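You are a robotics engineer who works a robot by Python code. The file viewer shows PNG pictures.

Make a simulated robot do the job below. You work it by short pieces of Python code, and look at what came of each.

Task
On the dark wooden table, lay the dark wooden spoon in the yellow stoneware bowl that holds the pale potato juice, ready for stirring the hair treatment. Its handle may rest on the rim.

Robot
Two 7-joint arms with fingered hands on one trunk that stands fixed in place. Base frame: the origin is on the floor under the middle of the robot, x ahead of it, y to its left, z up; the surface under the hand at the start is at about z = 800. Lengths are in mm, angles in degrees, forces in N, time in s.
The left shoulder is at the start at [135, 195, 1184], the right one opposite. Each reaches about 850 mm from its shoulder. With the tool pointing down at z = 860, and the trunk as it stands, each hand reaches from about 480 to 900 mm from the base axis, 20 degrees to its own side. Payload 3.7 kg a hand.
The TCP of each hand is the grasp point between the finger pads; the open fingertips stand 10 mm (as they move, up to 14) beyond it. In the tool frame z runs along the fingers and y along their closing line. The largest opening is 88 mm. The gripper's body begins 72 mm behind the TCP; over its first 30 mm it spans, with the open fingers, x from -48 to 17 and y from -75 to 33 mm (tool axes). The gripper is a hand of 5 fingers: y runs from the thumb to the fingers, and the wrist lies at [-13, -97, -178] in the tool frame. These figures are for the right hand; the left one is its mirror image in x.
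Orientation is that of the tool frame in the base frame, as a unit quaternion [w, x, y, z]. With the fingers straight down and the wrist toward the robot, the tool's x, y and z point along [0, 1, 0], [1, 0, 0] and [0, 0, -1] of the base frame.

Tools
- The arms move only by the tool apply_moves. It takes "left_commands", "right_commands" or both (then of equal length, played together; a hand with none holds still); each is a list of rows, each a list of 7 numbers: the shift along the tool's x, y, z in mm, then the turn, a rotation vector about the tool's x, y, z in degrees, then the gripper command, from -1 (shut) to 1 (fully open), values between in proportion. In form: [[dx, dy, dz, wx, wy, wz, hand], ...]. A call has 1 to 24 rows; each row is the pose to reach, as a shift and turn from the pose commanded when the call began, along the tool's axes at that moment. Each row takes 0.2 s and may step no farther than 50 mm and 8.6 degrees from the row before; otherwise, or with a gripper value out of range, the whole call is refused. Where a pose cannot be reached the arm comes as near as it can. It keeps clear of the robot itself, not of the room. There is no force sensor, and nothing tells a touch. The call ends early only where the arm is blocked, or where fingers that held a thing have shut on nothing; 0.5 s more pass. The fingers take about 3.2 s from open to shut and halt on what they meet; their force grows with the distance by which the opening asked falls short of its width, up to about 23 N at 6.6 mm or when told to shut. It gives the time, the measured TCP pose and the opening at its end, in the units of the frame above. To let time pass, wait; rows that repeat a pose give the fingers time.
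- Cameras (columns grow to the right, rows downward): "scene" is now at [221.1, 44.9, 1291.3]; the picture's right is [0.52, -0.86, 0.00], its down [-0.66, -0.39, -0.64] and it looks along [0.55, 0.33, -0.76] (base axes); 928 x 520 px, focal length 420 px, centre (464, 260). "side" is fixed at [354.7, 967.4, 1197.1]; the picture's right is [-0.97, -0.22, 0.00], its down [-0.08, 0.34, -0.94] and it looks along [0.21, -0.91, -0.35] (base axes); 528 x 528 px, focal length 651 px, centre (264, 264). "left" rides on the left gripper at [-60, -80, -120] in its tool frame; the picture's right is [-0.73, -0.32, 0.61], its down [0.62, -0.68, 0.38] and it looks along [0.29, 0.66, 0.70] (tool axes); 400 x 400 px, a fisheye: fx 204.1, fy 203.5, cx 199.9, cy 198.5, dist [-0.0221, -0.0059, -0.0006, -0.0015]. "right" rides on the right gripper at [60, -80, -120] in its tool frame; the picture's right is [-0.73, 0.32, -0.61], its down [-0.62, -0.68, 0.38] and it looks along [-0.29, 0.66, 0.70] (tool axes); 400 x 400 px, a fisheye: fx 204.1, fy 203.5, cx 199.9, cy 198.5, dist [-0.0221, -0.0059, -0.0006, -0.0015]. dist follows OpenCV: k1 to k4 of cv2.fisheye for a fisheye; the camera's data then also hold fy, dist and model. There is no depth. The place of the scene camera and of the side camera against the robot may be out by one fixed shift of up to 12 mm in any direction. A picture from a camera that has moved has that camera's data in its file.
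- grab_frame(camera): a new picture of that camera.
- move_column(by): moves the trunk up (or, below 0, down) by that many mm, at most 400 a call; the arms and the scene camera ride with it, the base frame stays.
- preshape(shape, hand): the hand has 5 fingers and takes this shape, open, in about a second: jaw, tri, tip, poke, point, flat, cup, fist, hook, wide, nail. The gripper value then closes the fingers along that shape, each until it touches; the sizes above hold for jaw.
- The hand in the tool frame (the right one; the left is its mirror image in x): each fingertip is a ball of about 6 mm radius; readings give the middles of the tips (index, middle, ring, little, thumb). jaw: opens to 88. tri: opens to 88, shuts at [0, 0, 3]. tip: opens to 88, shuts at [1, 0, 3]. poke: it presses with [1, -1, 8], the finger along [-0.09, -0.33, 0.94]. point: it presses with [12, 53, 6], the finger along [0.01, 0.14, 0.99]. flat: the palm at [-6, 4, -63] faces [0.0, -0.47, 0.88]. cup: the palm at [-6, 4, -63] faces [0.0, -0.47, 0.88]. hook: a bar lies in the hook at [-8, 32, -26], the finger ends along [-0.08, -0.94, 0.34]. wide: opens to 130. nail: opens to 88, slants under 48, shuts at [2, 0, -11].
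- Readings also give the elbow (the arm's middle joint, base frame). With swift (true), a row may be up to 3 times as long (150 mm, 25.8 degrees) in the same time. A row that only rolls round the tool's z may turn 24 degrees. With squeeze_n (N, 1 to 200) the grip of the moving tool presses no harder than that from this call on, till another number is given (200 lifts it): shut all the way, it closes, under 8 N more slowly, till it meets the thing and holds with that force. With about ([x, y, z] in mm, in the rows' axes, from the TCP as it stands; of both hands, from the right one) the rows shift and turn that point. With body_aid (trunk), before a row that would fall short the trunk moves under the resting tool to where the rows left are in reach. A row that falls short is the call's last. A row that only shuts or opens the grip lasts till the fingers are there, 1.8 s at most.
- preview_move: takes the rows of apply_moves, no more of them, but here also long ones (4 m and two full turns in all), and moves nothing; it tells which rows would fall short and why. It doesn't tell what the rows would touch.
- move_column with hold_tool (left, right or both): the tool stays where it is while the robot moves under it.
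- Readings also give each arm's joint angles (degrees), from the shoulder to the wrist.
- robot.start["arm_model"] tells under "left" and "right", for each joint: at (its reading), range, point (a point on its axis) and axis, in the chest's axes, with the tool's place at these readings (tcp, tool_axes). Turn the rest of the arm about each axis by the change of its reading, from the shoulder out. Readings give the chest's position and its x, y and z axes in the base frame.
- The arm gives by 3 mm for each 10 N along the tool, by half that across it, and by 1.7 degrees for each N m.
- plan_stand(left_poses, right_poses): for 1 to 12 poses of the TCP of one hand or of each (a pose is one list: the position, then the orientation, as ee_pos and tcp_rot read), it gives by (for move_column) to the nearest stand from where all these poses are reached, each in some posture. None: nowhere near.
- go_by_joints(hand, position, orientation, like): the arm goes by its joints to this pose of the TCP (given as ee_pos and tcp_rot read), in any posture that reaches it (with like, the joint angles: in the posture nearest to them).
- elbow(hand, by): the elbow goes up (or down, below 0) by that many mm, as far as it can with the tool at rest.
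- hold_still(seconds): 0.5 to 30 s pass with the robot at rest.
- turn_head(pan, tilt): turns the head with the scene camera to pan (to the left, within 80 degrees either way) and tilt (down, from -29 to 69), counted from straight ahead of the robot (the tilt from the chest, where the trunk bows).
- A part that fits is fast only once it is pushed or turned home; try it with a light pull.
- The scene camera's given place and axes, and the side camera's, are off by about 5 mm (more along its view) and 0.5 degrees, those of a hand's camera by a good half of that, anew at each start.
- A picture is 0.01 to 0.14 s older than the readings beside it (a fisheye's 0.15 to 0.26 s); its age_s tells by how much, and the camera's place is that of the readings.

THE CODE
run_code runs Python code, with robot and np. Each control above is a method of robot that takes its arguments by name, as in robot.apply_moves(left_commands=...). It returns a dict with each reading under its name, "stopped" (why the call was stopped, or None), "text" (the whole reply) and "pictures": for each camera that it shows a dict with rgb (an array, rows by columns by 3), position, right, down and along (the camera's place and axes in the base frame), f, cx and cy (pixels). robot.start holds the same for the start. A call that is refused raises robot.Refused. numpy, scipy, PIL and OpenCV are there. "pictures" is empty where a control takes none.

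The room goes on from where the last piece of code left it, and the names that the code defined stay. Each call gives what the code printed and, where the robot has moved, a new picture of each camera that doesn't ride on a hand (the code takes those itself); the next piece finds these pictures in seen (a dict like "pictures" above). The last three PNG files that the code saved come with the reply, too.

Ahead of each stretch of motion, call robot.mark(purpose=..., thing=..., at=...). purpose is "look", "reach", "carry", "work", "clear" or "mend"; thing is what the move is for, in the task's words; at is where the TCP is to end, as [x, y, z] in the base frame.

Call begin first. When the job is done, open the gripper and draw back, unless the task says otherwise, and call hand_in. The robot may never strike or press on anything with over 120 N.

Request:
begin()

```text
The code runs in /workdir/runs/start0.
t: 0.0
left_ee_pos: [359.0, 494.6, 1121.5]
left_tcp_rot: [0.0, 0.707, 0.707, 0.001]
left_width: 87.5
left_shape: jaw
left_fingertips: [[-5.2, 49.7, 2.3], [8.6, 50.3, 2.7], [22.6, 49.6, 0.0], [36.5, 47.5, -15.8], [0.1, -50.4, 0.7]]
left_joint angles: [-5.4, 59.0, 76.0, 123.6, 84.0, -109.3, 3.5]
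left_elbow: [89.6, 496.9, 1045.7]
right_ee_pos: [499.5, 78.3, 1147.6]
right_tcp_rot: [0.0, 0.707, 0.707, 0.0]
right_width: 87.9
right_shape: jaw
right_fingertips: [[5.9, 49.1, 2.6], [-8.7, 50.0, 2.8], [-22.9, 49.4, -0.4], [-35.7, 48.6, -15.7], [-0.4, -49.4, 0.8]]
right_joint angles: [122.1, 11.9, -78.3, 114.1, -106.9, 104.5, -82.2]
right_elbow: [454.9, -235.0, 1279.2]
trunk travel left (down, up): [-204.0, 211.0]
chest position: [117.4, -0.7, 1189.4]
chest axes: [[0.9579, -0.0002, -0.2871], [0.0002, 1.0, 0.0], [0.2871, -0.0001, 0.9579]]
head pan, tilt: [31.0, 49.9]
at 0 s; pictures: scene, side
```

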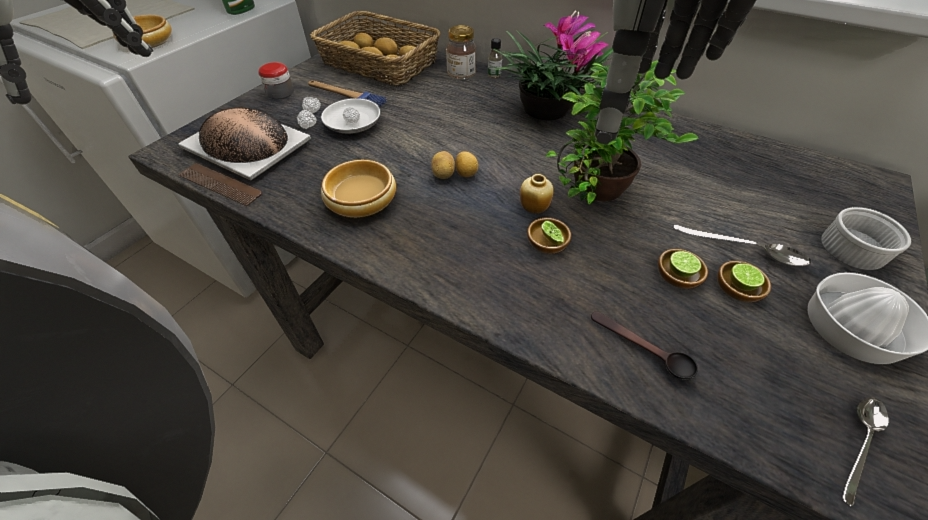

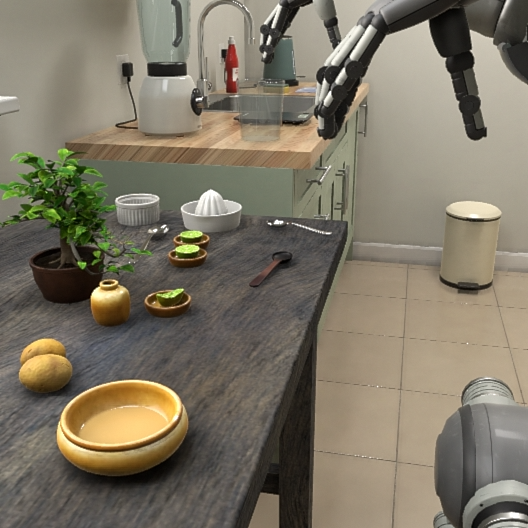

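```python
from PIL import Image
import cv2
S=robot.start
print(S.keys())
for k,v in S['pictures'].items():
    print(k,{a:b for a,b in v.items() if a!='rgb'})
print(S['arm_model'])
def crop(p,box,s,name):
    im=Image.fromarray(p['rgb']).crop(box)
    im=im.resize((im.width*s,im.height*s),Image.LANCZOS); im.save(name)
P=S['pictures']
crop(P['scene'],(570,290,730,400),6,'a.png')
crop(P['scene'],(300,140,420,240),8,'b.png')
crop(P['side'],(230,230,320,310),10,'c.png')
```

```text
dict_keys(['stopped', 'text', 't', 'left_ee_pos', 'left_tcp_rot', 'left_width', 'left_shape', 'left_fingertips', 'left_joint angles', 'left_elbow', 'right_ee_pos', 'right_tcp_rot', 'right_width', 'right_shape', 'right_fingertips', 'right_joint angles', 'right_elbow', 'trunk travel left (down, up)', 'chest position', 'chest axes', 'head pan, tilt', 'pictures', 'arm_model'])
scene {'position': array([ 221.1,   44.9, 1291.3]), 'right': array([ 0.5153, -0.857 ,  0.    ]), 'down': array([-0.6551, -0.3939, -0.6447]), 'along': array([ 0.5525,  0.3322, -0.7644]), 'f': 419.5, 'cx': 464.0, 'cy': 260.0, 'age_s': 0.037}
right {'position': array([ 418.4,  139.1, 1266.7]), 'right': array([ 0.3231, -0.7275,  0.6054]), 'down': array([-0.6829, -0.6221, -0.383 ]), 'along': array([ 0.6552, -0.2897, -0.6978]), 'f': 204.1, 'cx': 199.9, 'cy': 198.5, 'fy': 203.5, 'dist': array([-0.0221, -0.0059, -0.0006, -0.0015]), 'model': 'fisheye', 'age_s': 0.172}
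left {'position': array([ 278.7,  434.9, 1244.2]), 'right': array([-0.3234, -0.7261, -0.6068]), 'down': array([-0.6811,  0.6238, -0.3834]), 'along': array([ 0.657 ,  0.2893, -0.6962]), 'f': 204.1, 'cx': 199.9, 'cy': 198.5, 'fy': 203.5, 'dist': array([-0.0221, -0.0059, -0.0006, -0.0015]), 'model': 'fisheye', 'age_s': 0.22}
side {'position': array([ 354.7,  967.4, 1197.1]), 'right': array([-0.9744, -0.2248,  0.    ]), 'down': array([-0.0786,  0.3405, -0.937 ]), 'along': array([ 0.2107, -0.913 , -0.3494]), 'f': 650.6, 'cx': 264.0, 'cy': 264.0, 'age_s': 0.097}
{'left': {'at': [-5.37, 58.99, 76.03, 123.64, 84.03, -109.29, 3.54], 'range': [[-66.0, 170.0], [-23.0, 147.0], [-147.0, 147.0], [2.0, 144.0], [-164.0, 164.0], [-115.0, 115.0], [-172.0, 172.0]], 'point': [[20.0, 125.0, 0.0], [20.0, 195.0, 0.0], [15.2, 280.6, -51.2], [13.5, 495.2, -146.5], [46.3, 519.2, -52.1], [107.2, 507.0, 147.3], [151.5, 507.0, 114.8]], 'axis': [[0.0, -1.0, 0.0], [0.9956, 0.0, -0.0936], [0.0482, -0.8571, 0.5129], [0.9468, -0.1244, -0.2969], [-0.2917, 0.0585, -0.9547], [-0.0369, -0.9981, -0.0499], [-0.8058, 0.0002, 0.5922]], 'slides': [False, False, False, False, False, False, False], 'tcp': [251.0, 494.3, 4.8], 'tool_axes': [[0.0003, 1.0, 0.0001], [0.9579, -0.0003, 0.2871], [0.2871, 0.0, -0.9579]]}, 'right': {'at': [122.08, 11.92, -78.33, 114.1, -106.92, 104.53, -82.16], 'range': [[-66.0, 170.0], [-23.0, 147.0], [-147.0, 147.0], [2.0, 144.0], [-164.0, 164.0], [-115.0, 115.0], [-172.0, 172.0]], 'point': [[20.0, -125.0, 0.0], [20.0, -195.0, 0.0], [102.8, -215.6, 51.9], [297.8, -235.0, 181.3], [293.8, -134.6, 203.1], [235.2, 65.7, 211.9], [279.5, 65.7, 179.3]], 'axis': [[0.0, -1.0, 0.0], [0.5311, 0.0, -0.8473], [0.8291, -0.2065, 0.5196], [-0.5555, -0.198, 0.8076], [-0.2803, 0.959, 0.0423], [-0.5873, -0.1365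, -0.7978], [0.8053, -0.0002, -0.5929]], 'slides': [False, False, False, False, False, False, False], 'tcp': [379.0, 78.3, 69.3], 'tool_axes': [[0.0001, 1.0, -0.0001], [0.9581, 0.0, 0.2863], [0.2863, -0.0002, -0.9581]]}}
at 0 s; pictures: a.png, b.png, c.png
```

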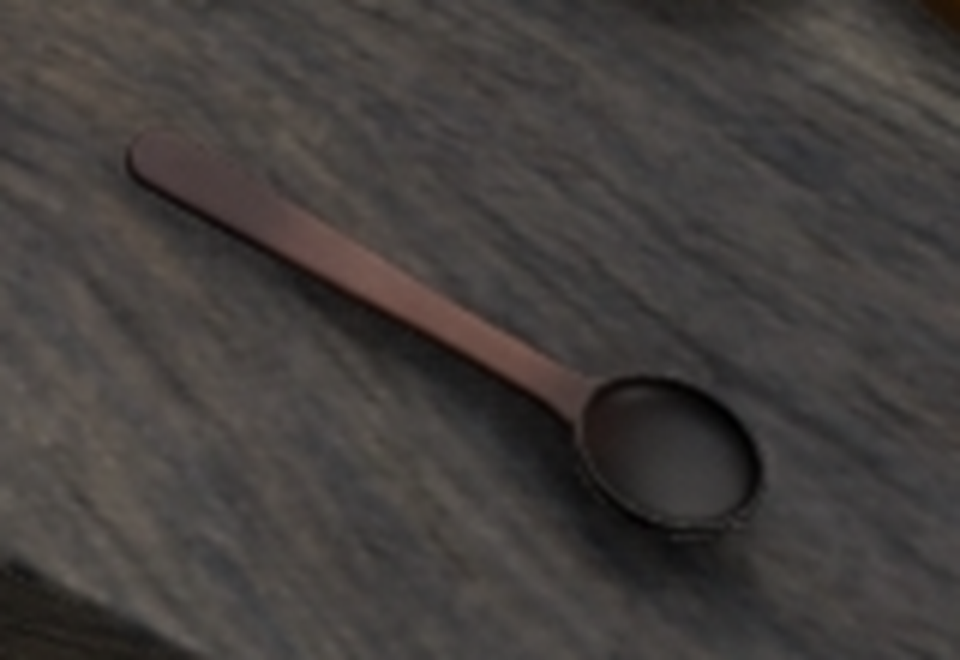

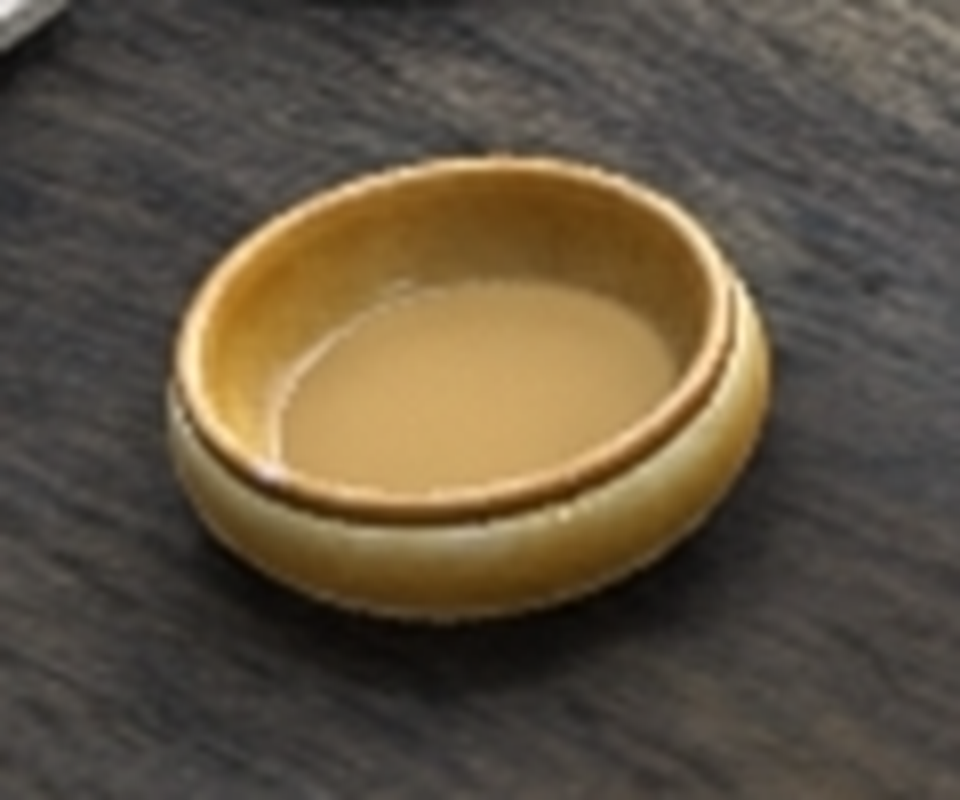

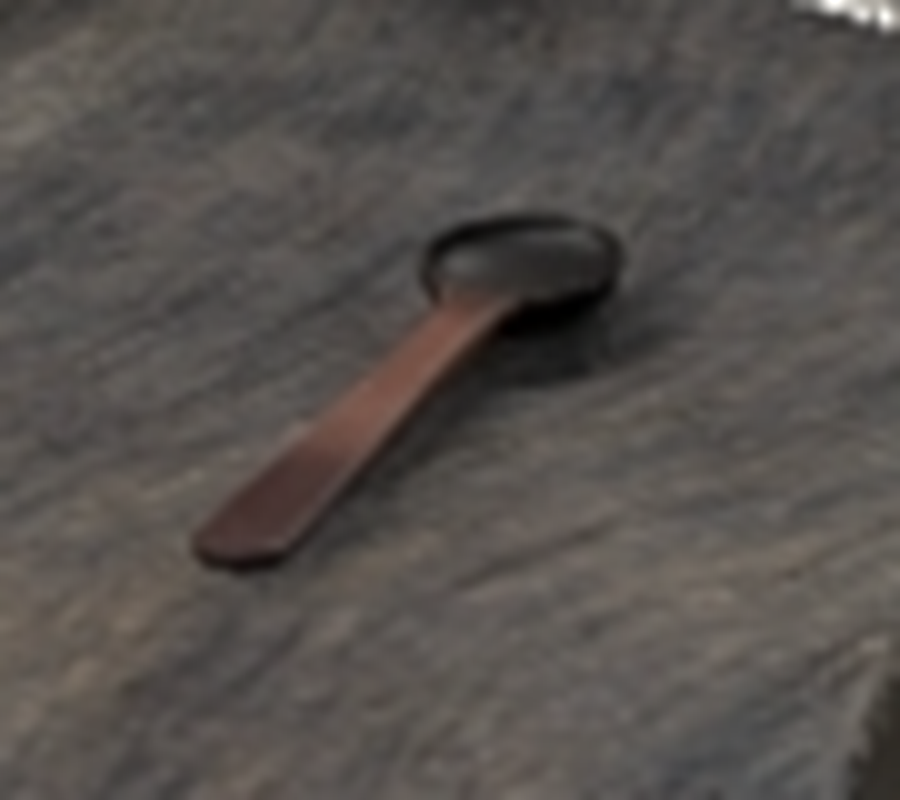

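```python
def ray(p,u,v):
    if p.get('model')=='fisheye':
        K=np.array([[p['f'],0,p['cx']],[0,p['fy'],p['cy']],[0,0,1]])
        x,y=cv2.fisheye.undistortPoints(np.array([[[u,v]]],float),K,np.array(p['dist']))[0,0]
    else: x,y=(u-p['cx'])/p['f'],(v-p['cy'])/p['f']
    d=p['along']+x*p['right']+y*p['down']
    return np.array(p['position']),d/np.linalg.norm(d)
def onz(p,u,v,z):
    o,d=ray(p,u,v); return o+d*(z-o[2])/d[2]
def tri(*rs):
    A=np.zeros((3,3));b=np.zeros(3)
    for o,d in rs:
        M=np.eye(3)-np.outer(d,d);A+=M;b+=M@o
    x=np.linalg.solve(A,b)
    return x.round(1),[round(np.linalg.norm(np.cross(x-o,d)),1) for o,d in rs]
def proj(p,X):
    X=np.atleast_2d(X)-p['position']
    c=np.stack([X@p['right'],X@p['down'],X@p['along']],1)
    if p.get('model')=='fisheye':
        r=np.hypot(c[:,0],c[:,1]);th=np.arctan2(r,c[:,2]);k=p['dist']
        td=th*(1+k[0]*th**2+k[1]*th**4+k[2]*th**6+k[3]*th**8)
        return np.stack([p['cx']+p['f']*td*c[:,0]/r,p['cy']+p['fy']*td*c[:,1]/r],1)
    return np.stack([p['cx']+p['f']*c[:,0]/c[:,2],p['cy']+p['f']*c[:,1]/c[:,2]],1)
sc,sd=P['scene'],P['side']
print('handle end',tri(ray(sc,570+135/6,290+145/6),ray(sd,230+23.8,230+55.8)))
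print('spoon bowl',tri(ray(sc,570+669/6,290+452/6),ray(sd,230+52.2,230+26.2)))
print('neck',tri(ray(sc,570+585/6,290+400/6),ray(sd,230+48,230+30)))
print('bowl rim',tri(ray(sc,300+455/8,140+333/8),ray(sd,122,413)))
print('vase top',tri(ray(sc,538.5,178),ray(sd,109,284)))
print('lime',tri(ray(sc,685.5,260.5),ray(sd,188,249)))
print('lime',tri(ray(sc,748,274),ray(sd,191.5,234)))
crop(P['right'],(0,0,400,400),2,'a.png')
crop(P['left'],(0,0,400,400),2,'b.png')
crop(P['side'],(40,360,210,490),6,'c.png')
```

```text
handle end (array([579.8,  55.5, 809.1]), [np.float64(2.2), np.float64(2.2)])
spoon bowl (array([558.6, -63.3, 818.2]), [np.float64(2.4), np.float64(2.4)])
neck (array([562.4, -46. , 817.1]), [np.float64(2.3), np.float64(2.3)])
bowl rim (array([603. , 480.2, 844.9]), [np.float64(4.0), np.float64(4.0)])
vase top (array([742.5, 218.1, 862.2]), [np.float64(1.5), np.float64(1.5)])
lime (array([717.1, -27.8, 831.8]), [np.float64(0.9), np.float64(0.9)])
lime (array([ 738.1, -108.3,  831.4]), [np.float64(1.6), np.float64(1.6)])
at 0 s; pictures: a.png, b.png, c.png
```

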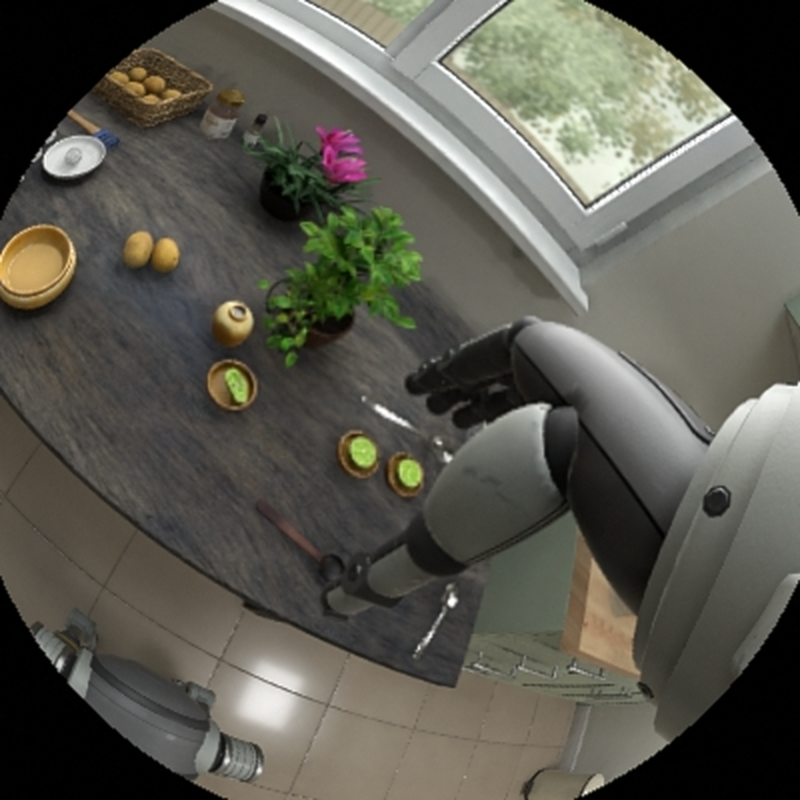

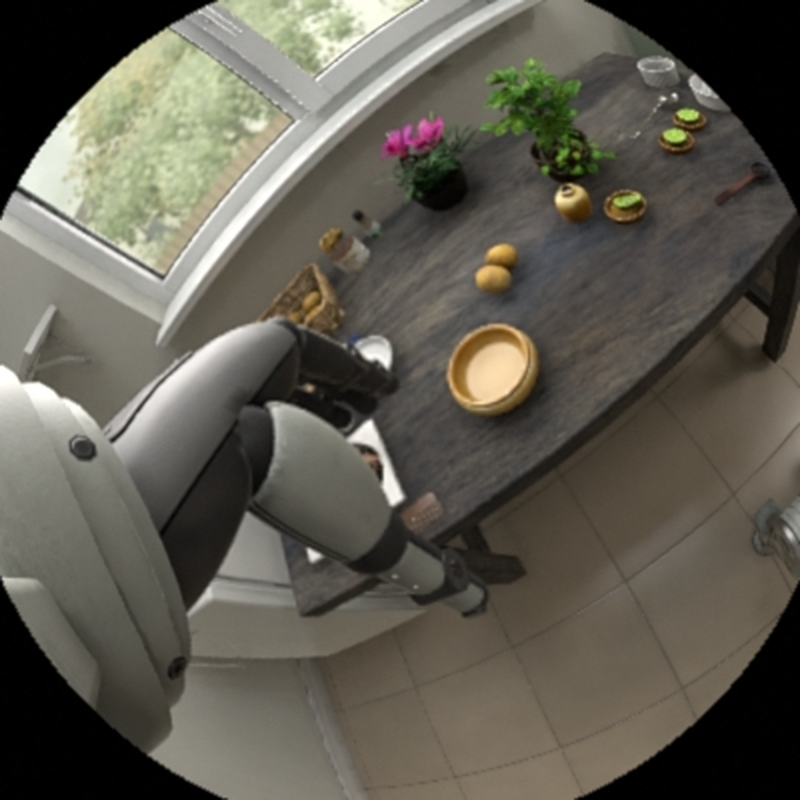

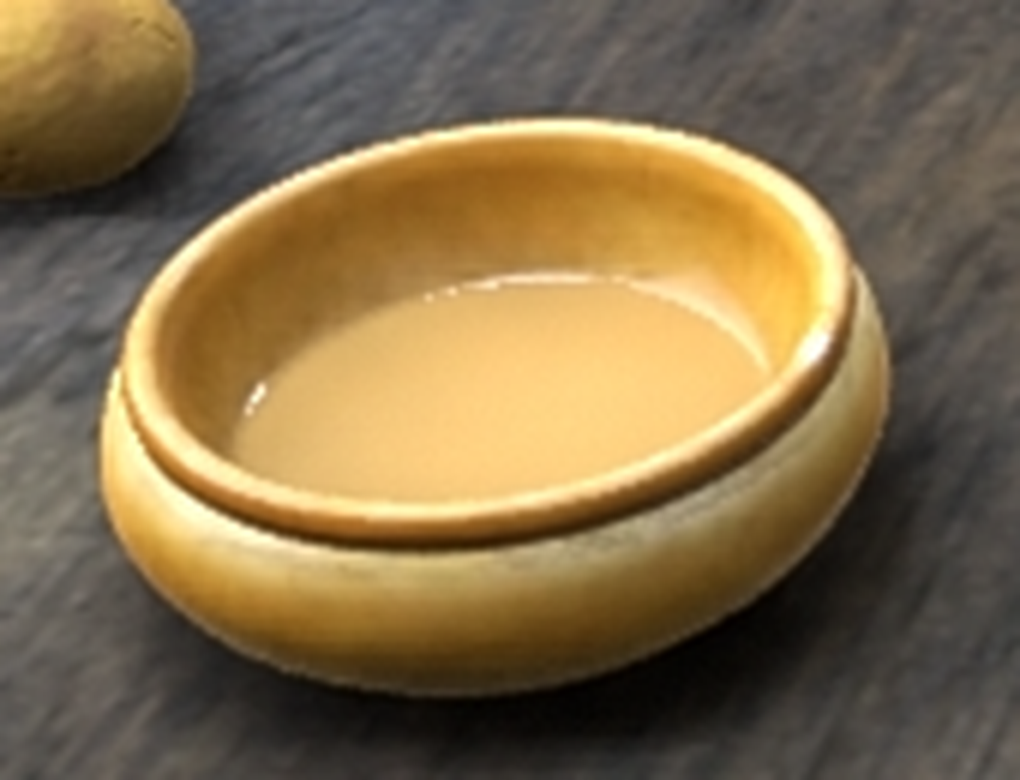

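```python
L,Rr=P['left'],P['right']
crop(L,(215,150,280,215),12,'a.png')
crop(Rr,(120,240,185,305),12,'b.png')
crop(L,(265,40,395,120),8,'c.png')
from scipy.spatial.transform import Rotation as Rot, Slerp
def Rq(q): return Rot.from_quat([q[1],q[2],q[3],q[0]])
def qR(R):
    q=R.as_quat(); return [q[3],q[0],q[1],q[2]]
R0=Rot.from_matrix(np.array([[0,1,0],[1,0,0],[0,0,-1.]]).T)
def row(p0,Ra,p,Rb,g):
    return [*Ra.inv().apply(np.array(p)-np.array(p0)),*(Ra.inv()*Rb).as_rotvec(degrees=True),g]
p0=np.array(S['left_ee_pos']);Ra=Rq(S['left_tcp_rot'])
Rg=Rot.from_euler('z',-10,degrees=True)*R0
print(robot.preview_move(left_commands=[row(p0,Ra,[570,5,900],Rg,0),row(p0,Ra,[570,5,805],Rg,0),row(p0,Ra,[570,5,900],Rg,0),row(p0,Ra,[600,520,900],Rg,0),row(p0,Ra,[600,520,850],Rot.from_euler('x',20,degrees=True)*R0,0)])['text'])
```

```text
left hand would fall short: row 1, 2, 3 (row 1: joint 4 at its end (1 is at the shoulder); short by 384.0 mm and 7.0 degrees; another posture of the arm reaches the last pose; with body_aid the robot looks for a place from which the rows are in reach)
left fingertips at the last pose, as now bent (base frame): [[648.0, 515.0, 847.0], [649.0, 529.0, 850.0], [649.0, 541.0, 858.0], [647.0, 548.0, 878.0], [549.0, 520.0, 849.0]]
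at 0 s; pictures: scene, side, a.png, b.png, c.png
```

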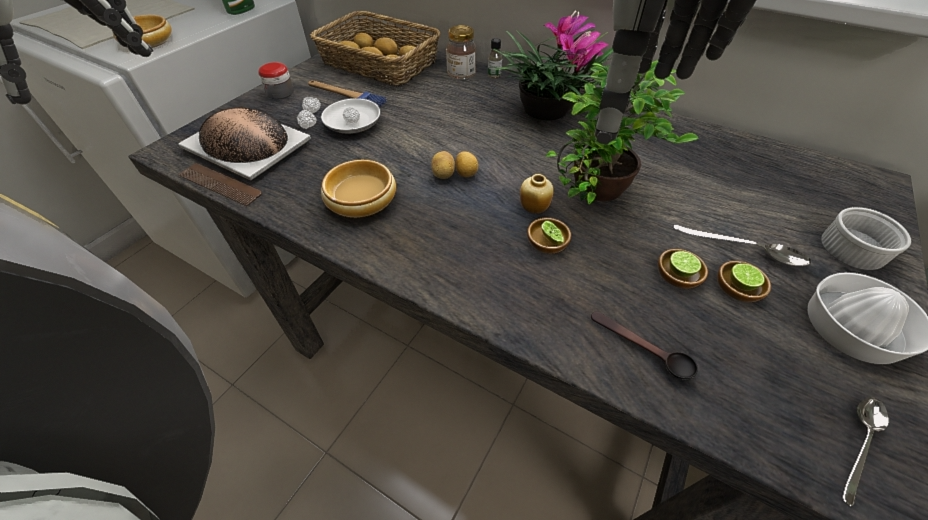

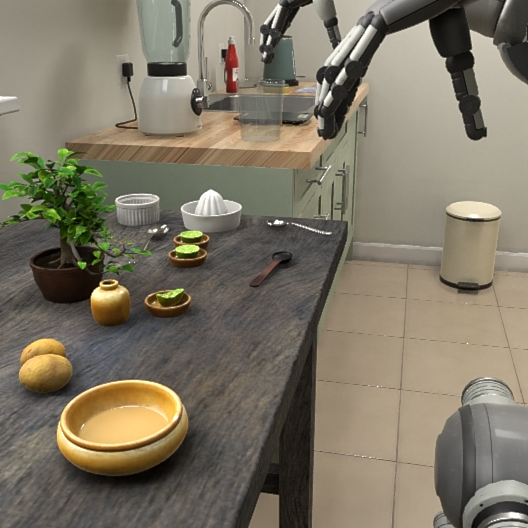

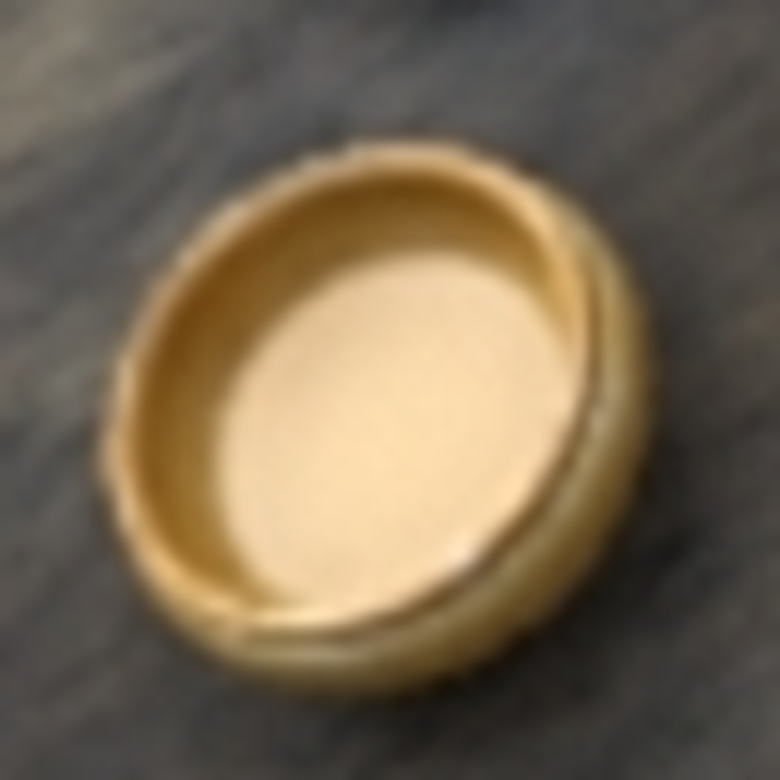

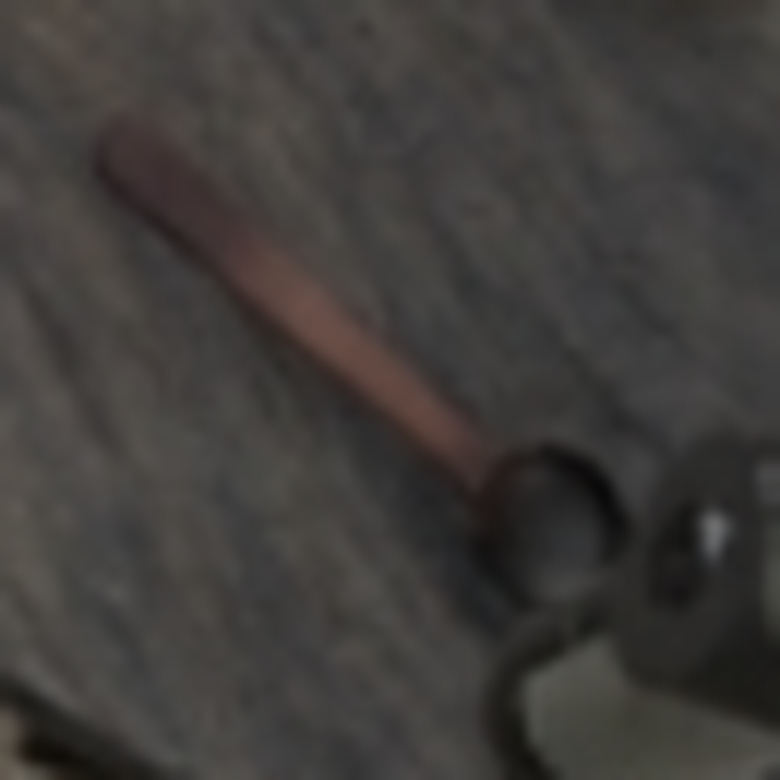

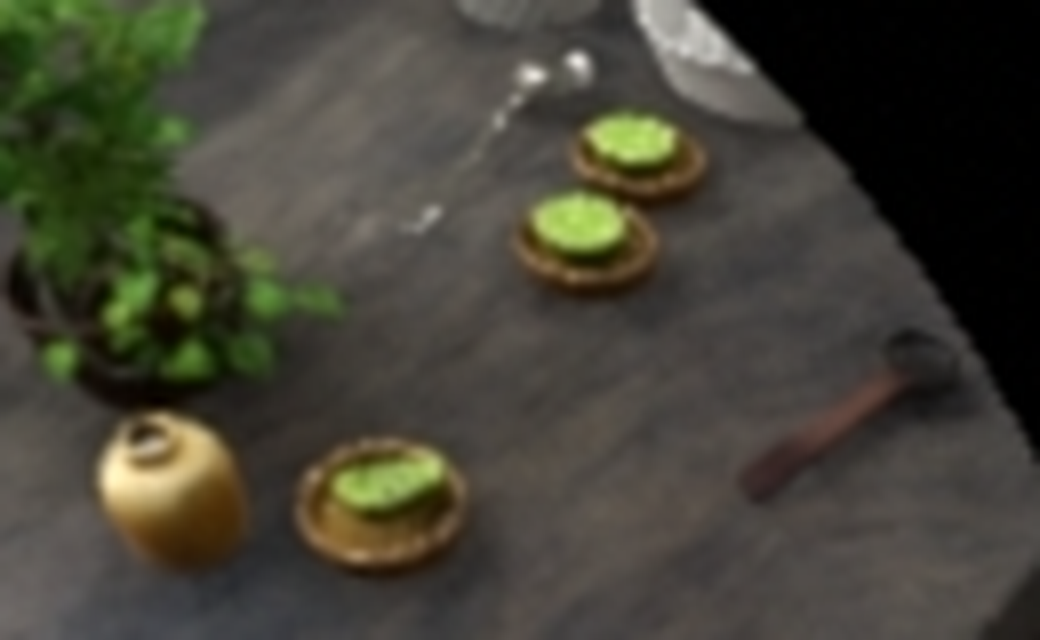

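```python
from scipy.optimize import least_squares
print('handle end',tri(ray(sc,570+135/6,290+145/6),ray(sd,230+23.8,230+55.8),ray(Rr,120+108/12,240+135/12),ray(L,265+750/8,40+492/8)))
print('handle end hands',tri(ray(Rr,120+108/12,240+135/12),ray(L,265+750/8,40+492/8)))
print('spoon bowl hands',tri(ray(Rr,120+552/12,240+530/12),ray(L,265+922/8,40+355/8)))
print('bowl',tri(ray(sc,300+455/8,140+333/8),ray(sd,40+487/6,360+322/6),ray(L,215+353/12,150+387/12),ray(Rr,16,130.5)))
print('bowl hands',tri(ray(L,215+353/12,150+387/12),ray(Rr,16,130.5)))
print('vase hands',tri(ray(L,265+148/8,40+438/8),ray(Rr,119,156)))
print('lime hands',tri(ray(L,265+580/8,40+222/8),ray(Rr,181.7,226)))
for yaw in (-10,):
  Rg=Rot.from_euler('z',yaw,degrees=True)*R0
  for mid in ([520,400,1020],[480,330,980],[550,300,960]):
    rows=[row(p0,Ra,mid,R0,0),row(p0,Ra,[570,5,880],Rg,0),row(p0,Ra,[570,5,805],Rg,0),row(p0,Ra,[570,5,900],Rg,0),row(p0,Ra,[600,520,900],Rg,0),row(p0,Ra,[600,520,850],Rot.from_euler('x',20,degrees=True)*R0,0)]
    print(mid,robot.preview_move(left_commands=rows)['text'])
```

```text
handle end (array([575.7,  54.3, 809.9]), [np.float64(1.5), np.float64(5.9), np.float64(4.2), np.float64(3.2)])
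handle end hands (array([570.5,  55.1, 813.9]), [np.float64(0.5), np.float64(0.5)])
spoon bowl hands (array([547.4, -57.9, 828.7]), [np.float64(1.1), np.float64(1.1)])
bowl (array([599.4, 477.2, 843.6]), [np.float64(1.9), np.float64(8.5), np.float64(3.7), np.float64(7.6)])
bowl hands (array([590.8, 471.6, 850.5]), [np.float64(2.6), np.float64(2.6)])
vase hands (array([729.6, 214.5, 866.4]), [np.float64(2.2), np.float64(2.2)])
lime hands (array([704.9, -25.7, 836.7]), [np.float64(1.5), np.float64(1.5)])
[520, 400, 1020] every row is in reach
left fingertips at the last pose, as now bent (base frame): [[648.0, 515.0, 847.0], [649.0, 529.0, 850.0], [649.0, 541.0, 858.0], [647.0, 548.0, 878.0], [549.0, 520.0, 849.0]]
[480, 330, 980] every row is in reach
left fingertips at the last pose, as now bent (base frame): [[648.0, 515.0, 847.0], [649.0, 529.0, 850.0], [649.0, 541.0, 858.0], [647.0, 548.0, 878.0], [549.0, 520.0, 849.0]]
[550, 300, 960] every row is in reach
left fingertips at the last pose, as now bent (base frame): [[648.0, 515.0, 847.0], [649.0, 529.0, 850.0], [649.0, 541.0, 858.0], [647.0, 548.0, 878.0], [549.0, 520.0, 849.0]]
at 0 s; pictures: scene, side
```

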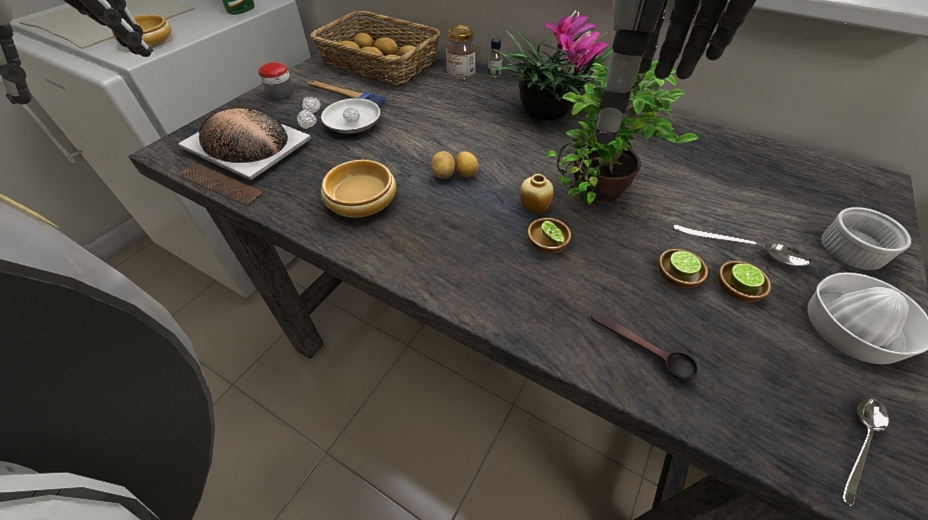

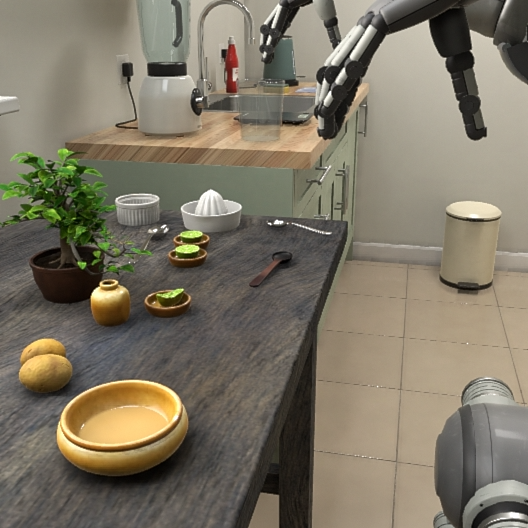

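```python
robot.mark(purpose="reach",thing="dark wooden spoon",at=[564,8,850])
r=robot.preshape(shape='nail',hand='left')
print(r['text'])
```

```text
t: 0.9
left_ee_pos: [358.8, 494.6, 1121.5]
left_tcp_rot: [0.0, 0.707, 0.707, 0.001]
left_width: 88.1
left_shape: nail
left_fingertips: [[-0.5, 49.0, 2.4], [7.3, -2.7, -34.9], [21.2, -7.1, -41.6], [31.1, -7.3, -47.6], [0.1, -50.4, 0.7]]
left_joint angles: [-5.4, 59.0, 76.0, 123.6, 84.0, -109.3, 3.5]
left_elbow: [89.6, 496.9, 1045.7]
right_ee_pos: [499.5, 78.4, 1147.6]
right_tcp_rot: [0.0, 0.707, 0.707, 0.0]
right_width: 87.9
right_shape: jaw
right_fingertips: [[5.9, 49.1, 2.6], [-8.7, 50.0, 2.8], [-22.9, 49.4, -0.4], [-35.7, 48.6, -15.7], [-0.4, -49.4, 0.8]]
right_joint angles: [122.1, 11.9, -78.3, 114.1, -106.9, 104.5, -82.2]
right_elbow: [454.9, -235.0, 1279.2]
trunk travel left (down, up): [-204.0, 211.0]
chest position: [117.4, -0.7, 1189.4]
chest axes: [[0.9579, 0.0, -0.2871], [0.0, 1.0, 0.0], [0.2871, 0.0, 0.9579]]
head pan, tilt: [31.0, 49.9]
at 1 s; pictures: scene, side
```

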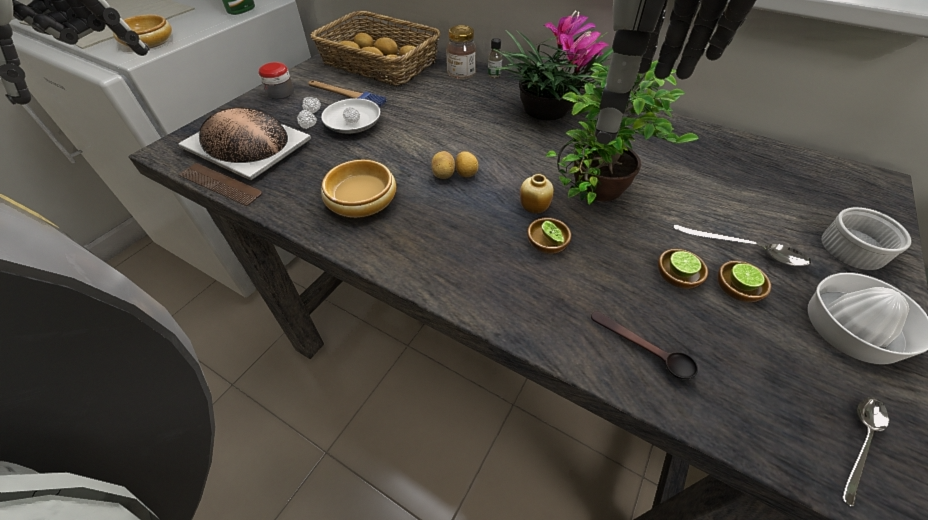

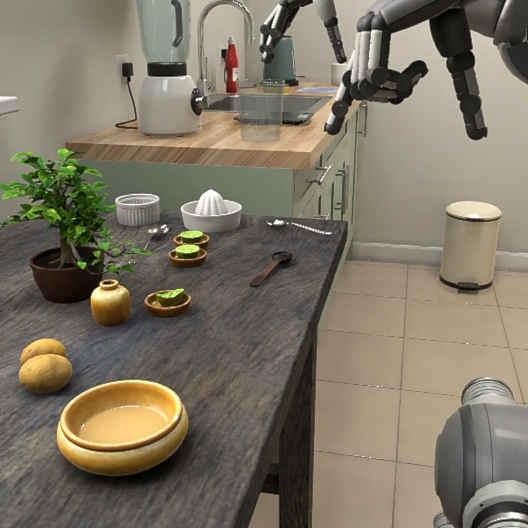

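```python
cur={'p':np.array(r['left_ee_pos']),'R':Rq(r['left_tcp_rot']),'g':1.0}
def bez(pts,t):
    pts=[np.array(p,float) for p in pts]
    while len(pts)>1: pts=[a*(1-t)+b*t for a,b in zip(pts[:-1],pts[1:])]
    return pts[0]
def path(ctrl,R1,g1,n,ease=True):
    pts=[cur['p']]+list(ctrl)
    ts=np.linspace(0,1,400);X=np.array([bez(pts,t) for t in ts])
    s=np.r_[0,np.cumsum(np.linalg.norm(np.diff(X,axis=0),axis=1))]+1e-9*ts;s/=s[-1]
    sl=Slerp([0,1],Rot.concatenate([cur['R'],R1]))
    out=[]
    for i in range(1,n+1):
        u=i/n
        if ease:
            a=0.22;v=1/(1-a)
            u= v*u*u/(2*a) if u<a else (1-v*(1-u)**2/(2*a) if u>1-a else v*(u-a/2))
        out.append((bez(pts,np.interp(u,s,ts)),sl(min(1,u)),cur['g']+(g1-cur['g'])*u))
    return out
def rows_of(ps): return [[float(x) for x in row(cur['p'],cur['R'],p,R,g)] for p,R,g in ps]
def go(ps,**k):
    r=robot.apply_moves(left_commands=rows_of(ps),**k)
    if r['stopped']: 
        print('STOPPED',r['stopped']); cur.update(p=np.array(r['left_ee_pos']),R=Rq(r['left_tcp_rot']),g=ps[-1][2])
    else: cur.update(p=ps[-1][0],R=ps[-1][1],g=ps[-1][2])
    print(r['text']); return r
def tips(r): return np.array(r['left_ee_pos'])+Rq(r['left_tcp_rot']).apply(np.array(r['left_fingertips']))
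Rg=Rot.from_euler('z',-10.5,degrees=True)*R0
ps=path([[520,430,960],[565,230,865],[561,5,852]],Rg,-0.3,18)
for p,_,g in ps: print(p.round(),round(g,2))
pv=robot.preview_move(left_commands=rows_of(ps))['text'];print(pv)
if pv.startswith('every'):
    r=go(ps)
    H1=robot.grab_frame(camera='left')['pictures']['left']
    H1r=robot.grab_frame(camera='right')['pictures']['right']
    crop(H1,(0,0,400,400),3,'a.png');crop(H1r,(0,0,400,400),2,'b.png')
    print(tips(r))
```

```text
[ 363.  493. 1118.] 0.99
[ 374.  488. 1106.] 0.95
[ 393.  478. 1086.] 0.89
[ 418.  461. 1060.] 0.81
[ 444.  438. 1030.] 0.72
[ 468.  411. 1002.] 0.63
[489. 380. 976.] 0.54
[507. 346. 952.] 0.44
[522. 309. 931.] 0.35
[535. 269. 912.] 0.26
[544. 228. 895.] 0.16
[551. 185. 882.] 0.07
[557. 141. 871.] -0.02
[560.  96. 862.] -0.11
[561.  57. 856.] -0.19
[561.  28. 854.] -0.25
[561.  11. 852.] -0.29
[561.   5. 852.] -0.3
left hand would fall short: row 15, 16, 17, 18 (row 15: joint 1, 2 at its end (1 is at the shoulder); short by 13.0 mm and 0.0 degrees; another posture of the arm reaches the last pose; with body_aid the robot looks for a place from which the rows are in reach)
left fingertips at the last pose, as now bent (base frame): [[608.0, -5.0, 851.0], [558.0, 12.0, 889.0], [557.0, 26.0, 895.0], [557.0, 35.0, 900.0], [510.0, 13.0, 852.0]]
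at 1 s; pictures: scene, side
```

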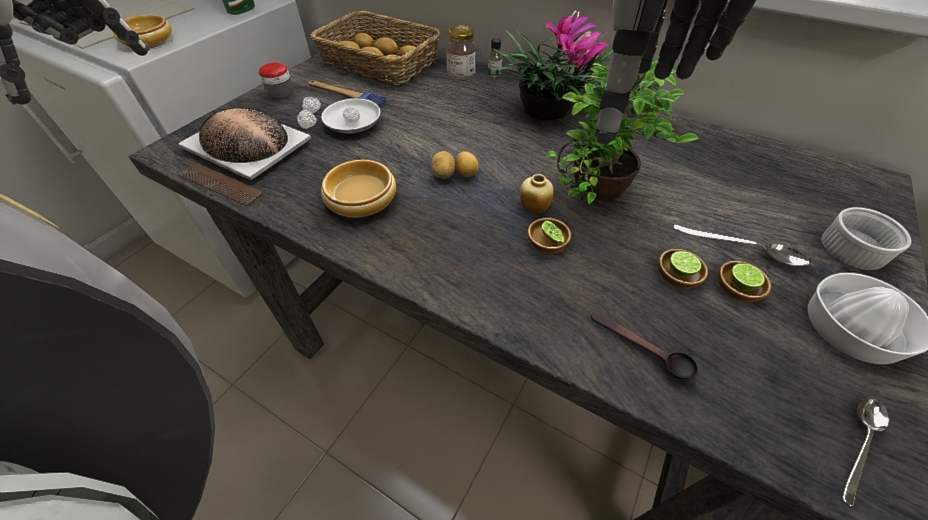

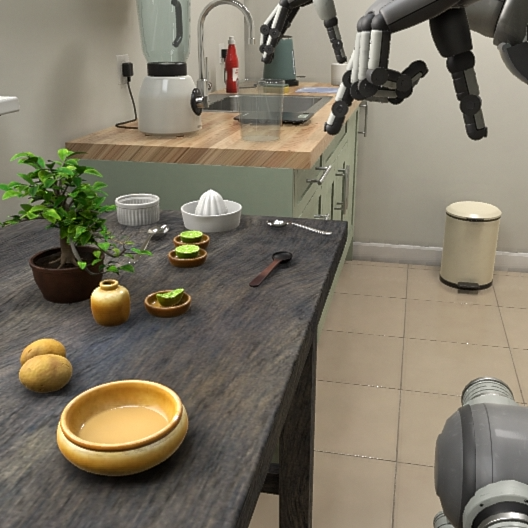

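```python
M=S['arm_model']['left']
Cp=np.array(r['chest position']);Ca=np.array(r['chest axes']).T
def fk(q):
    T=np.eye(4);pts=[]
    for i in range(7):
        a=np.array(M['axis'][i]);p=np.array(M['point'][i])
        pts.append(T[:3,:3]@p+T[:3,3])
        Ri=Rot.from_rotvec(a/np.linalg.norm(a)*np.radians(q[i]-M['at'][i])).as_matrix()
        A=np.eye(4);A[:3,:3]=Ri;A[:3,3]=p-Ri@p;T=T@A
    p=T[:3,:3]@np.array(M['tcp'])+T[:3,3];R=T[:3,:3]@np.array(M['tool_axes']).T
    return Cp+Ca@p,Rot.from_matrix(Ca@R),Cp+np.array(pts)@Ca.T
lo,hi=np.array(M['range']).T
def ik(p,R,q0,ez=None):
    def f(q):
        a,b,c=fk(q)
        e=[*(a-p),*(3*(b*R.inv()).as_rotvec(degrees=True)),*(0.002*(q-q0))]
        if ez is not None:e.append(0.1*(c[3][2]-ez))
        return e
    s=least_squares(f,np.clip(q0,lo+.1,hi-.1),bounds=(lo,hi));return s.x,np.linalg.norm(s.fun[:6]),fk(s.x)[2][3]
q0=np.array(M['at'])
print(fk(q0)[2].round())
for p in ([561,5,852],[561,5,805],[597,500,860]):
  for ez in (880,920,960,1000,1040,1080,1120,1160):
    q,e,el=ik(np.array(p),Rg,q0,ez);print(p,q.round(),round(e,1),el.round())
```

```text
[[ 137.  124. 1184.]
 [ 137.  194. 1184.]
 [ 117.  280. 1136.]
 [  88.  494. 1045.]
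 [ 147.  518. 1126.]
 [ 262.  506. 1300.]
 [ 295.  506. 1256.]]
[561, 5, 852] [ 37.   8. -37. 114.   1. -93.  29.] 0.0 [273. 222. 880.]
[561, 5, 852] [ 48.  20. -51. 114.  12. -91.  46.] 0.0 [321. 283. 920.]
[561, 5, 852] [ 58.  25. -63. 114.  18. -87.  58.] 0.0 [354. 313. 960.]
[561, 5, 852] [ 68.  29. -75. 114.  24. -84.  67.] 0.0 [ 381.  330. 1000.]
[561, 5, 852] [ 78.  30. -86. 114.  28. -80.  75.] 0.0 [ 403.  337. 1040.]
[561, 5, 852] [ 87.  30. -96. 114.  31. -76.  83.] 0.0 [ 421.  336. 1080.]
[561, 5, 852] [  96.   29. -106.  114.   34.  -71.   91.] 0.0 [ 436.  329. 1120.]
[561, 5, 852] [ 105.   26. -116.  114.   36.  -66.   98.] 0.0 [ 447.  314. 1160.]
[561, 5, 805] [ 36.  12. -42. 109.   2. -84.  34.] 0.0 [266. 245. 880.]
[561, 5, 805] [ 48.  22. -57. 109.  10. -83.  50.] 0.0 [315. 296. 920.]
[561, 5, 805] [ 59.  27. -70. 109.  16. -80.  62.] 0.0 [351. 320. 960.]
[561, 5, 805] [ 69.  29. -82. 109.  21. -77.  72.] 0.0 [ 380.  330. 1000.]
[561, 5, 805] [ 79.  29. -94. 109.  24. -73.  81.] 0.0 [ 405.  332. 1040.]
[561, 5, 805] [  88.   28. -105.  109.   27.  -69.   89.] 0.0 [ 426.  325. 1080.]
[561, 5, 805] [  97.   25. -116.  109.   30.  -65.   98.] 0.0 [ 443.  310. 1120.]
[561, 5, 805] [ 106.   20. -126.  109.   31.  -60.  107.] 0.0 [ 456.  288. 1160.]
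[597, 500, 860] [ 43.  22.  37.  83.  29. -92. -45.] 0.4 [292. 336. 924.]
[597, 500, 860] [ 43.  22.  37.  83.  29. -92. -45.] 0.0 [292. 337. 924.]
[597, 500, 860] [ 31.  43.  15.  83.  54. -76. -27.] 0.0 [224. 427. 960.]
[597, 500, 860] [ 28.  54.   4.  83.  64. -65. -20.] 0.0 [ 205.  465. 1000.]
[597, 500, 860] [ 29.  63.  -8.  83.  73. -56. -16.] 0.0 [ 198.  490. 1040.]
[597, 500, 860] [ 35.  71. -23.  83.  81. -47. -13.] 0.0 [ 199.  506. 1080.]
[597, 500, 860] [ 53.  78. -51.  83.  89. -39. -12.] 0.0 [ 207.  515. 1120.]
[597, 500, 860] [  95.   80. -102.   83.   99.  -30.  -13.] 0.0 [ 221.  517. 1160.]
at 1 s; pictures: none, as the robot has not moved
```

```python
for ctrl in ([[480,400,1000],[560,200,870]],[[450,380,1000],[540,200,870]],[[560,420,1060],[565,230,875]],[[420,380,960],[540,200,865]],[[500,380,1020],[555,150,880]]):
  for n in (18,):
    ps=path(ctrl+[[561,5,852]],Rg,-0.3,n)
    ex=[(np.array([561,5,800]),Rg,0),(np.array([561,5,860]),Rg,0),(np.array([585,300,900]),Rg,0),(np.array([600,510,880]),Rot.from_euler('x',20,degrees=True)*R0,0),(np.array([600,510,835]),Rot.from_euler('x',25,degrees=True)*R0,0)]
    print(ctrl,n,robot.preview_move(left_commands=rows_of(ps+ex))['text'].split('\n')[0])
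```

```text
[[480, 400, 1000], [560, 200, 870]] 18 left hand would fall short: row 15, 16, 17, 18, 19, 20, 21 (row 15: joint 1, 2 at its end (1 is at the shoulder); short by 13.0 mm and 0.0 degrees; another posture of the arm reaches the last pose; with body_aid the robot looks for a place from which the rows are in reach)
[[450, 380, 1000], [540, 200, 870]] 18 left hand would fall short: row 15, 16, 17, 18, 19, 20, 21 (row 15: joint 1, 2 at its end (1 is at the shoulder); short by 14.0 mm and 0.0 degrees; another posture of the arm reaches the last pose; with body_aid the robot looks for a place from which the rows are in reach)
[[560, 420, 1060], [565, 230, 875]] 18 left hand would fall short: row 15, 16, 17, 18, 19, 20, 21 (row 15: joint 1, 2 at its end (1 is at the shoulder); short by 11.0 mm and 0.0 degrees; another posture of the arm reaches the last pose; with body_aid the robot looks for a place from which the rows are in reach)
[[420, 380, 960], [540, 200, 865]] 18 every row is in reach
[[500, 380, 1020], [555, 150, 880]] 18 left hand would fall short: row 15, 16, 17, 18, 19, 20, 21 (row 15: joint 1, 2 at its end (1 is at the shoulder); short by 11.0 mm and 0.0 degrees; another posture of the arm reaches the last pose; with body_aid the robot looks for a place from which the rows are in reach)
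at 1 s; pictures: scene, side
```

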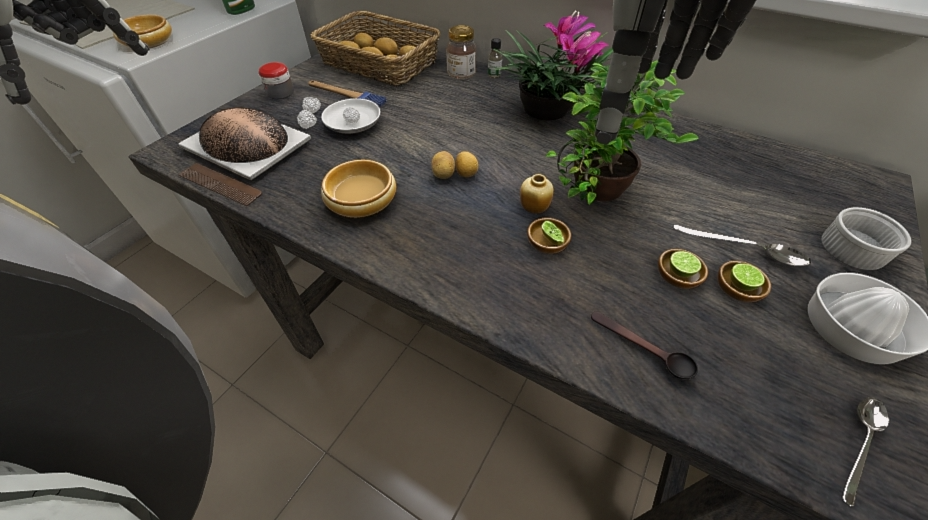

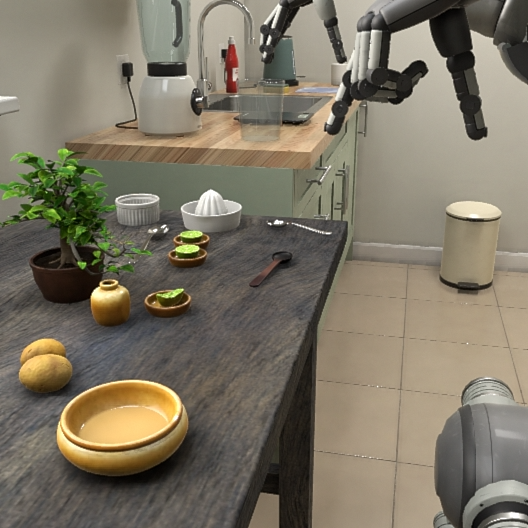

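```python
for ctrl in ([[420,380,960],[540,200,865]],[[420,420,920],[540,220,865]],[[400,400,900],[540,200,865]],[[440,400,900],[540,200,865]],[[480,400,900],[540,200,865]],[[420,360,900],[540,200,865]],[[440,400,940],[540,200,865]]):
  for n in (18,22):
    ps=path(ctrl+[[561,5,852]],Rg,-0.3,n)
    print(ctrl,n,robot.preview_move(left_commands=rows_of(ps+ex[:1]))['text'].split('\n')[0][:130])
```

```text
[[420, 380, 960], [540, 200, 865]] 18 every row is in reach
[[420, 380, 960], [540, 200, 865]] 22 every row is in reach
[[420, 420, 920], [540, 220, 865]] 18 every row is in reach
[[420, 420, 920], [540, 220, 865]] 22 every row is in reach
[[400, 400, 900], [540, 200, 865]] 18 every row is in reach
[[400, 400, 900], [540, 200, 865]] 22 every row is in reach
[[440, 400, 900], [540, 200, 865]] 18 every row is in reach
[[440, 400, 900], [540, 200, 865]] 22 every row is in reach
[[480, 400, 900], [540, 200, 865]] 18 every row is in reach
[[480, 400, 900], [540, 200, 865]] 22 every row is in reach
[[420, 360, 900], [540, 200, 865]] 18 every row is in reach
[[420, 360, 900], [540, 200, 865]] 22 every row is in reach
[[440, 400, 940], [540, 200, 865]] 18 every row is in reach
[[440, 400, 940], [540, 200, 865]] 22 every row is in reach
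at 1 s; pictures: scene, side
```

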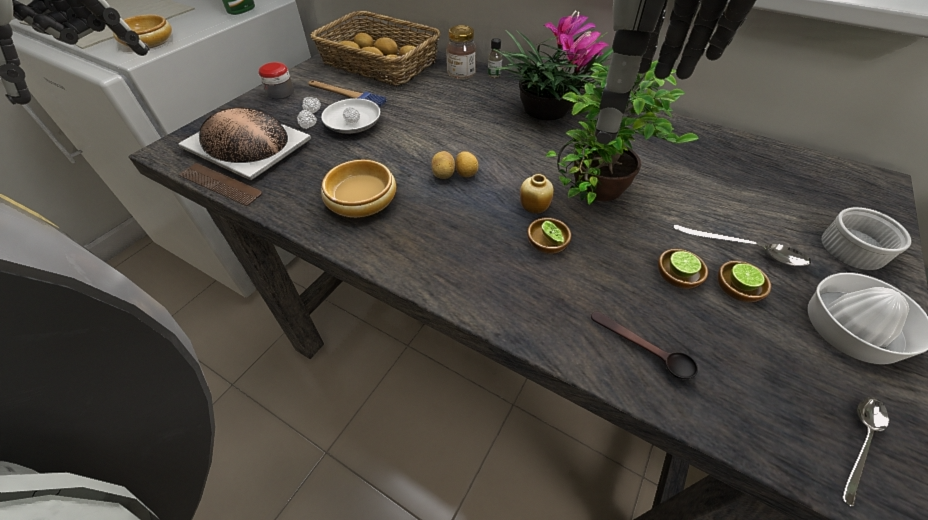

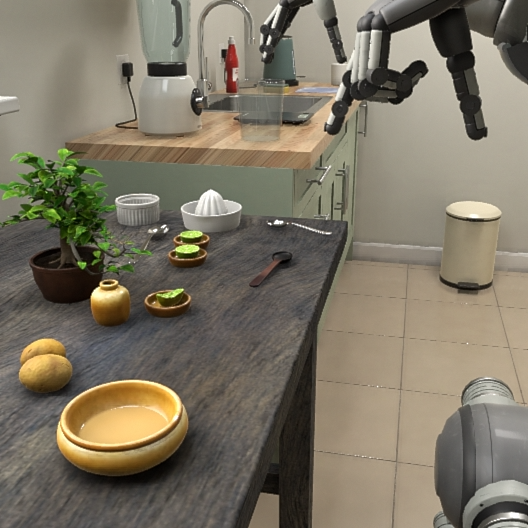

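```python
robot.mark(purpose="reach",thing="dark wooden spoon",at=[561,5,852])
ps=path([[425,400,900],[540,200,868],[561,5,852]],Rg,-0.35,20)
r=go(ps)
H1=robot.grab_frame(camera='left')['pictures']['left']
H1r=robot.grab_frame(camera='right')['pictures']['right']
crop(H1,(0,0,400,400),3,'a.png');crop(H1r,(0,0,400,400),2,'b.png')
print(tips(r))
```

```text
t: 5.4
left_ee_pos: [559.5, 2.9, 851.7]
left_tcp_rot: [-0.002, 0.769, 0.639, 0.0]
left_width: 28.5
left_shape: nail
left_fingertips: [[-0.9, 20.1, -10.4], [7.0, -3.3, -40.1], [21.4, -5.6, -46.8], [31.1, -7.1, -52.5], [-1.5, -20.9, -11.9]]
left_joint angles: [43.8, 15.0, -45.8, 113.8, 7.8, -92.0, 39.9]
left_elbow: [303.1, 261.3, 902.4]
right_ee_pos: [499.5, 78.3, 1147.6]
right_tcp_rot: [0.0, 0.707, 0.707, 0.0]
right_width: 87.9
right_shape: jaw
right_fingertips: [[5.9, 49.1, 2.6], [-8.7, 50.0, 2.8], [-22.9, 49.4, -0.4], [-35.7, 48.6, -15.7], [-0.4, -49.4, 0.8]]
right_joint angles: [122.0, 11.9, -78.4, 114.1, -107.0, 104.5, -82.2]
right_elbow: [454.9, -235.0, 1279.2]
left joints allow a turn about the tool's z of: [230.0, -70.0]
trunk travel left (down, up): [-204.0, 211.0]
chest position: [117.1, -0.7, 1189.7]
chest axes: [[0.9582, 0.0, -0.2862], [0.0, 1.0, -0.0001], [0.2862, 0.0, 0.9582]]
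head pan, tilt: [31.0, 49.9]
[[579.12192228  -1.69696125 862.03576863]
 [557.64003897  10.26245701 891.82773071]
 [558.03272247  24.81946231 898.57157207]
 [558.34874471  34.61254354 904.3009429 ]
 [538.70917828   5.21540204 863.66037816]]
at 5 s; pictures: scene, side, a.png, b.png
```

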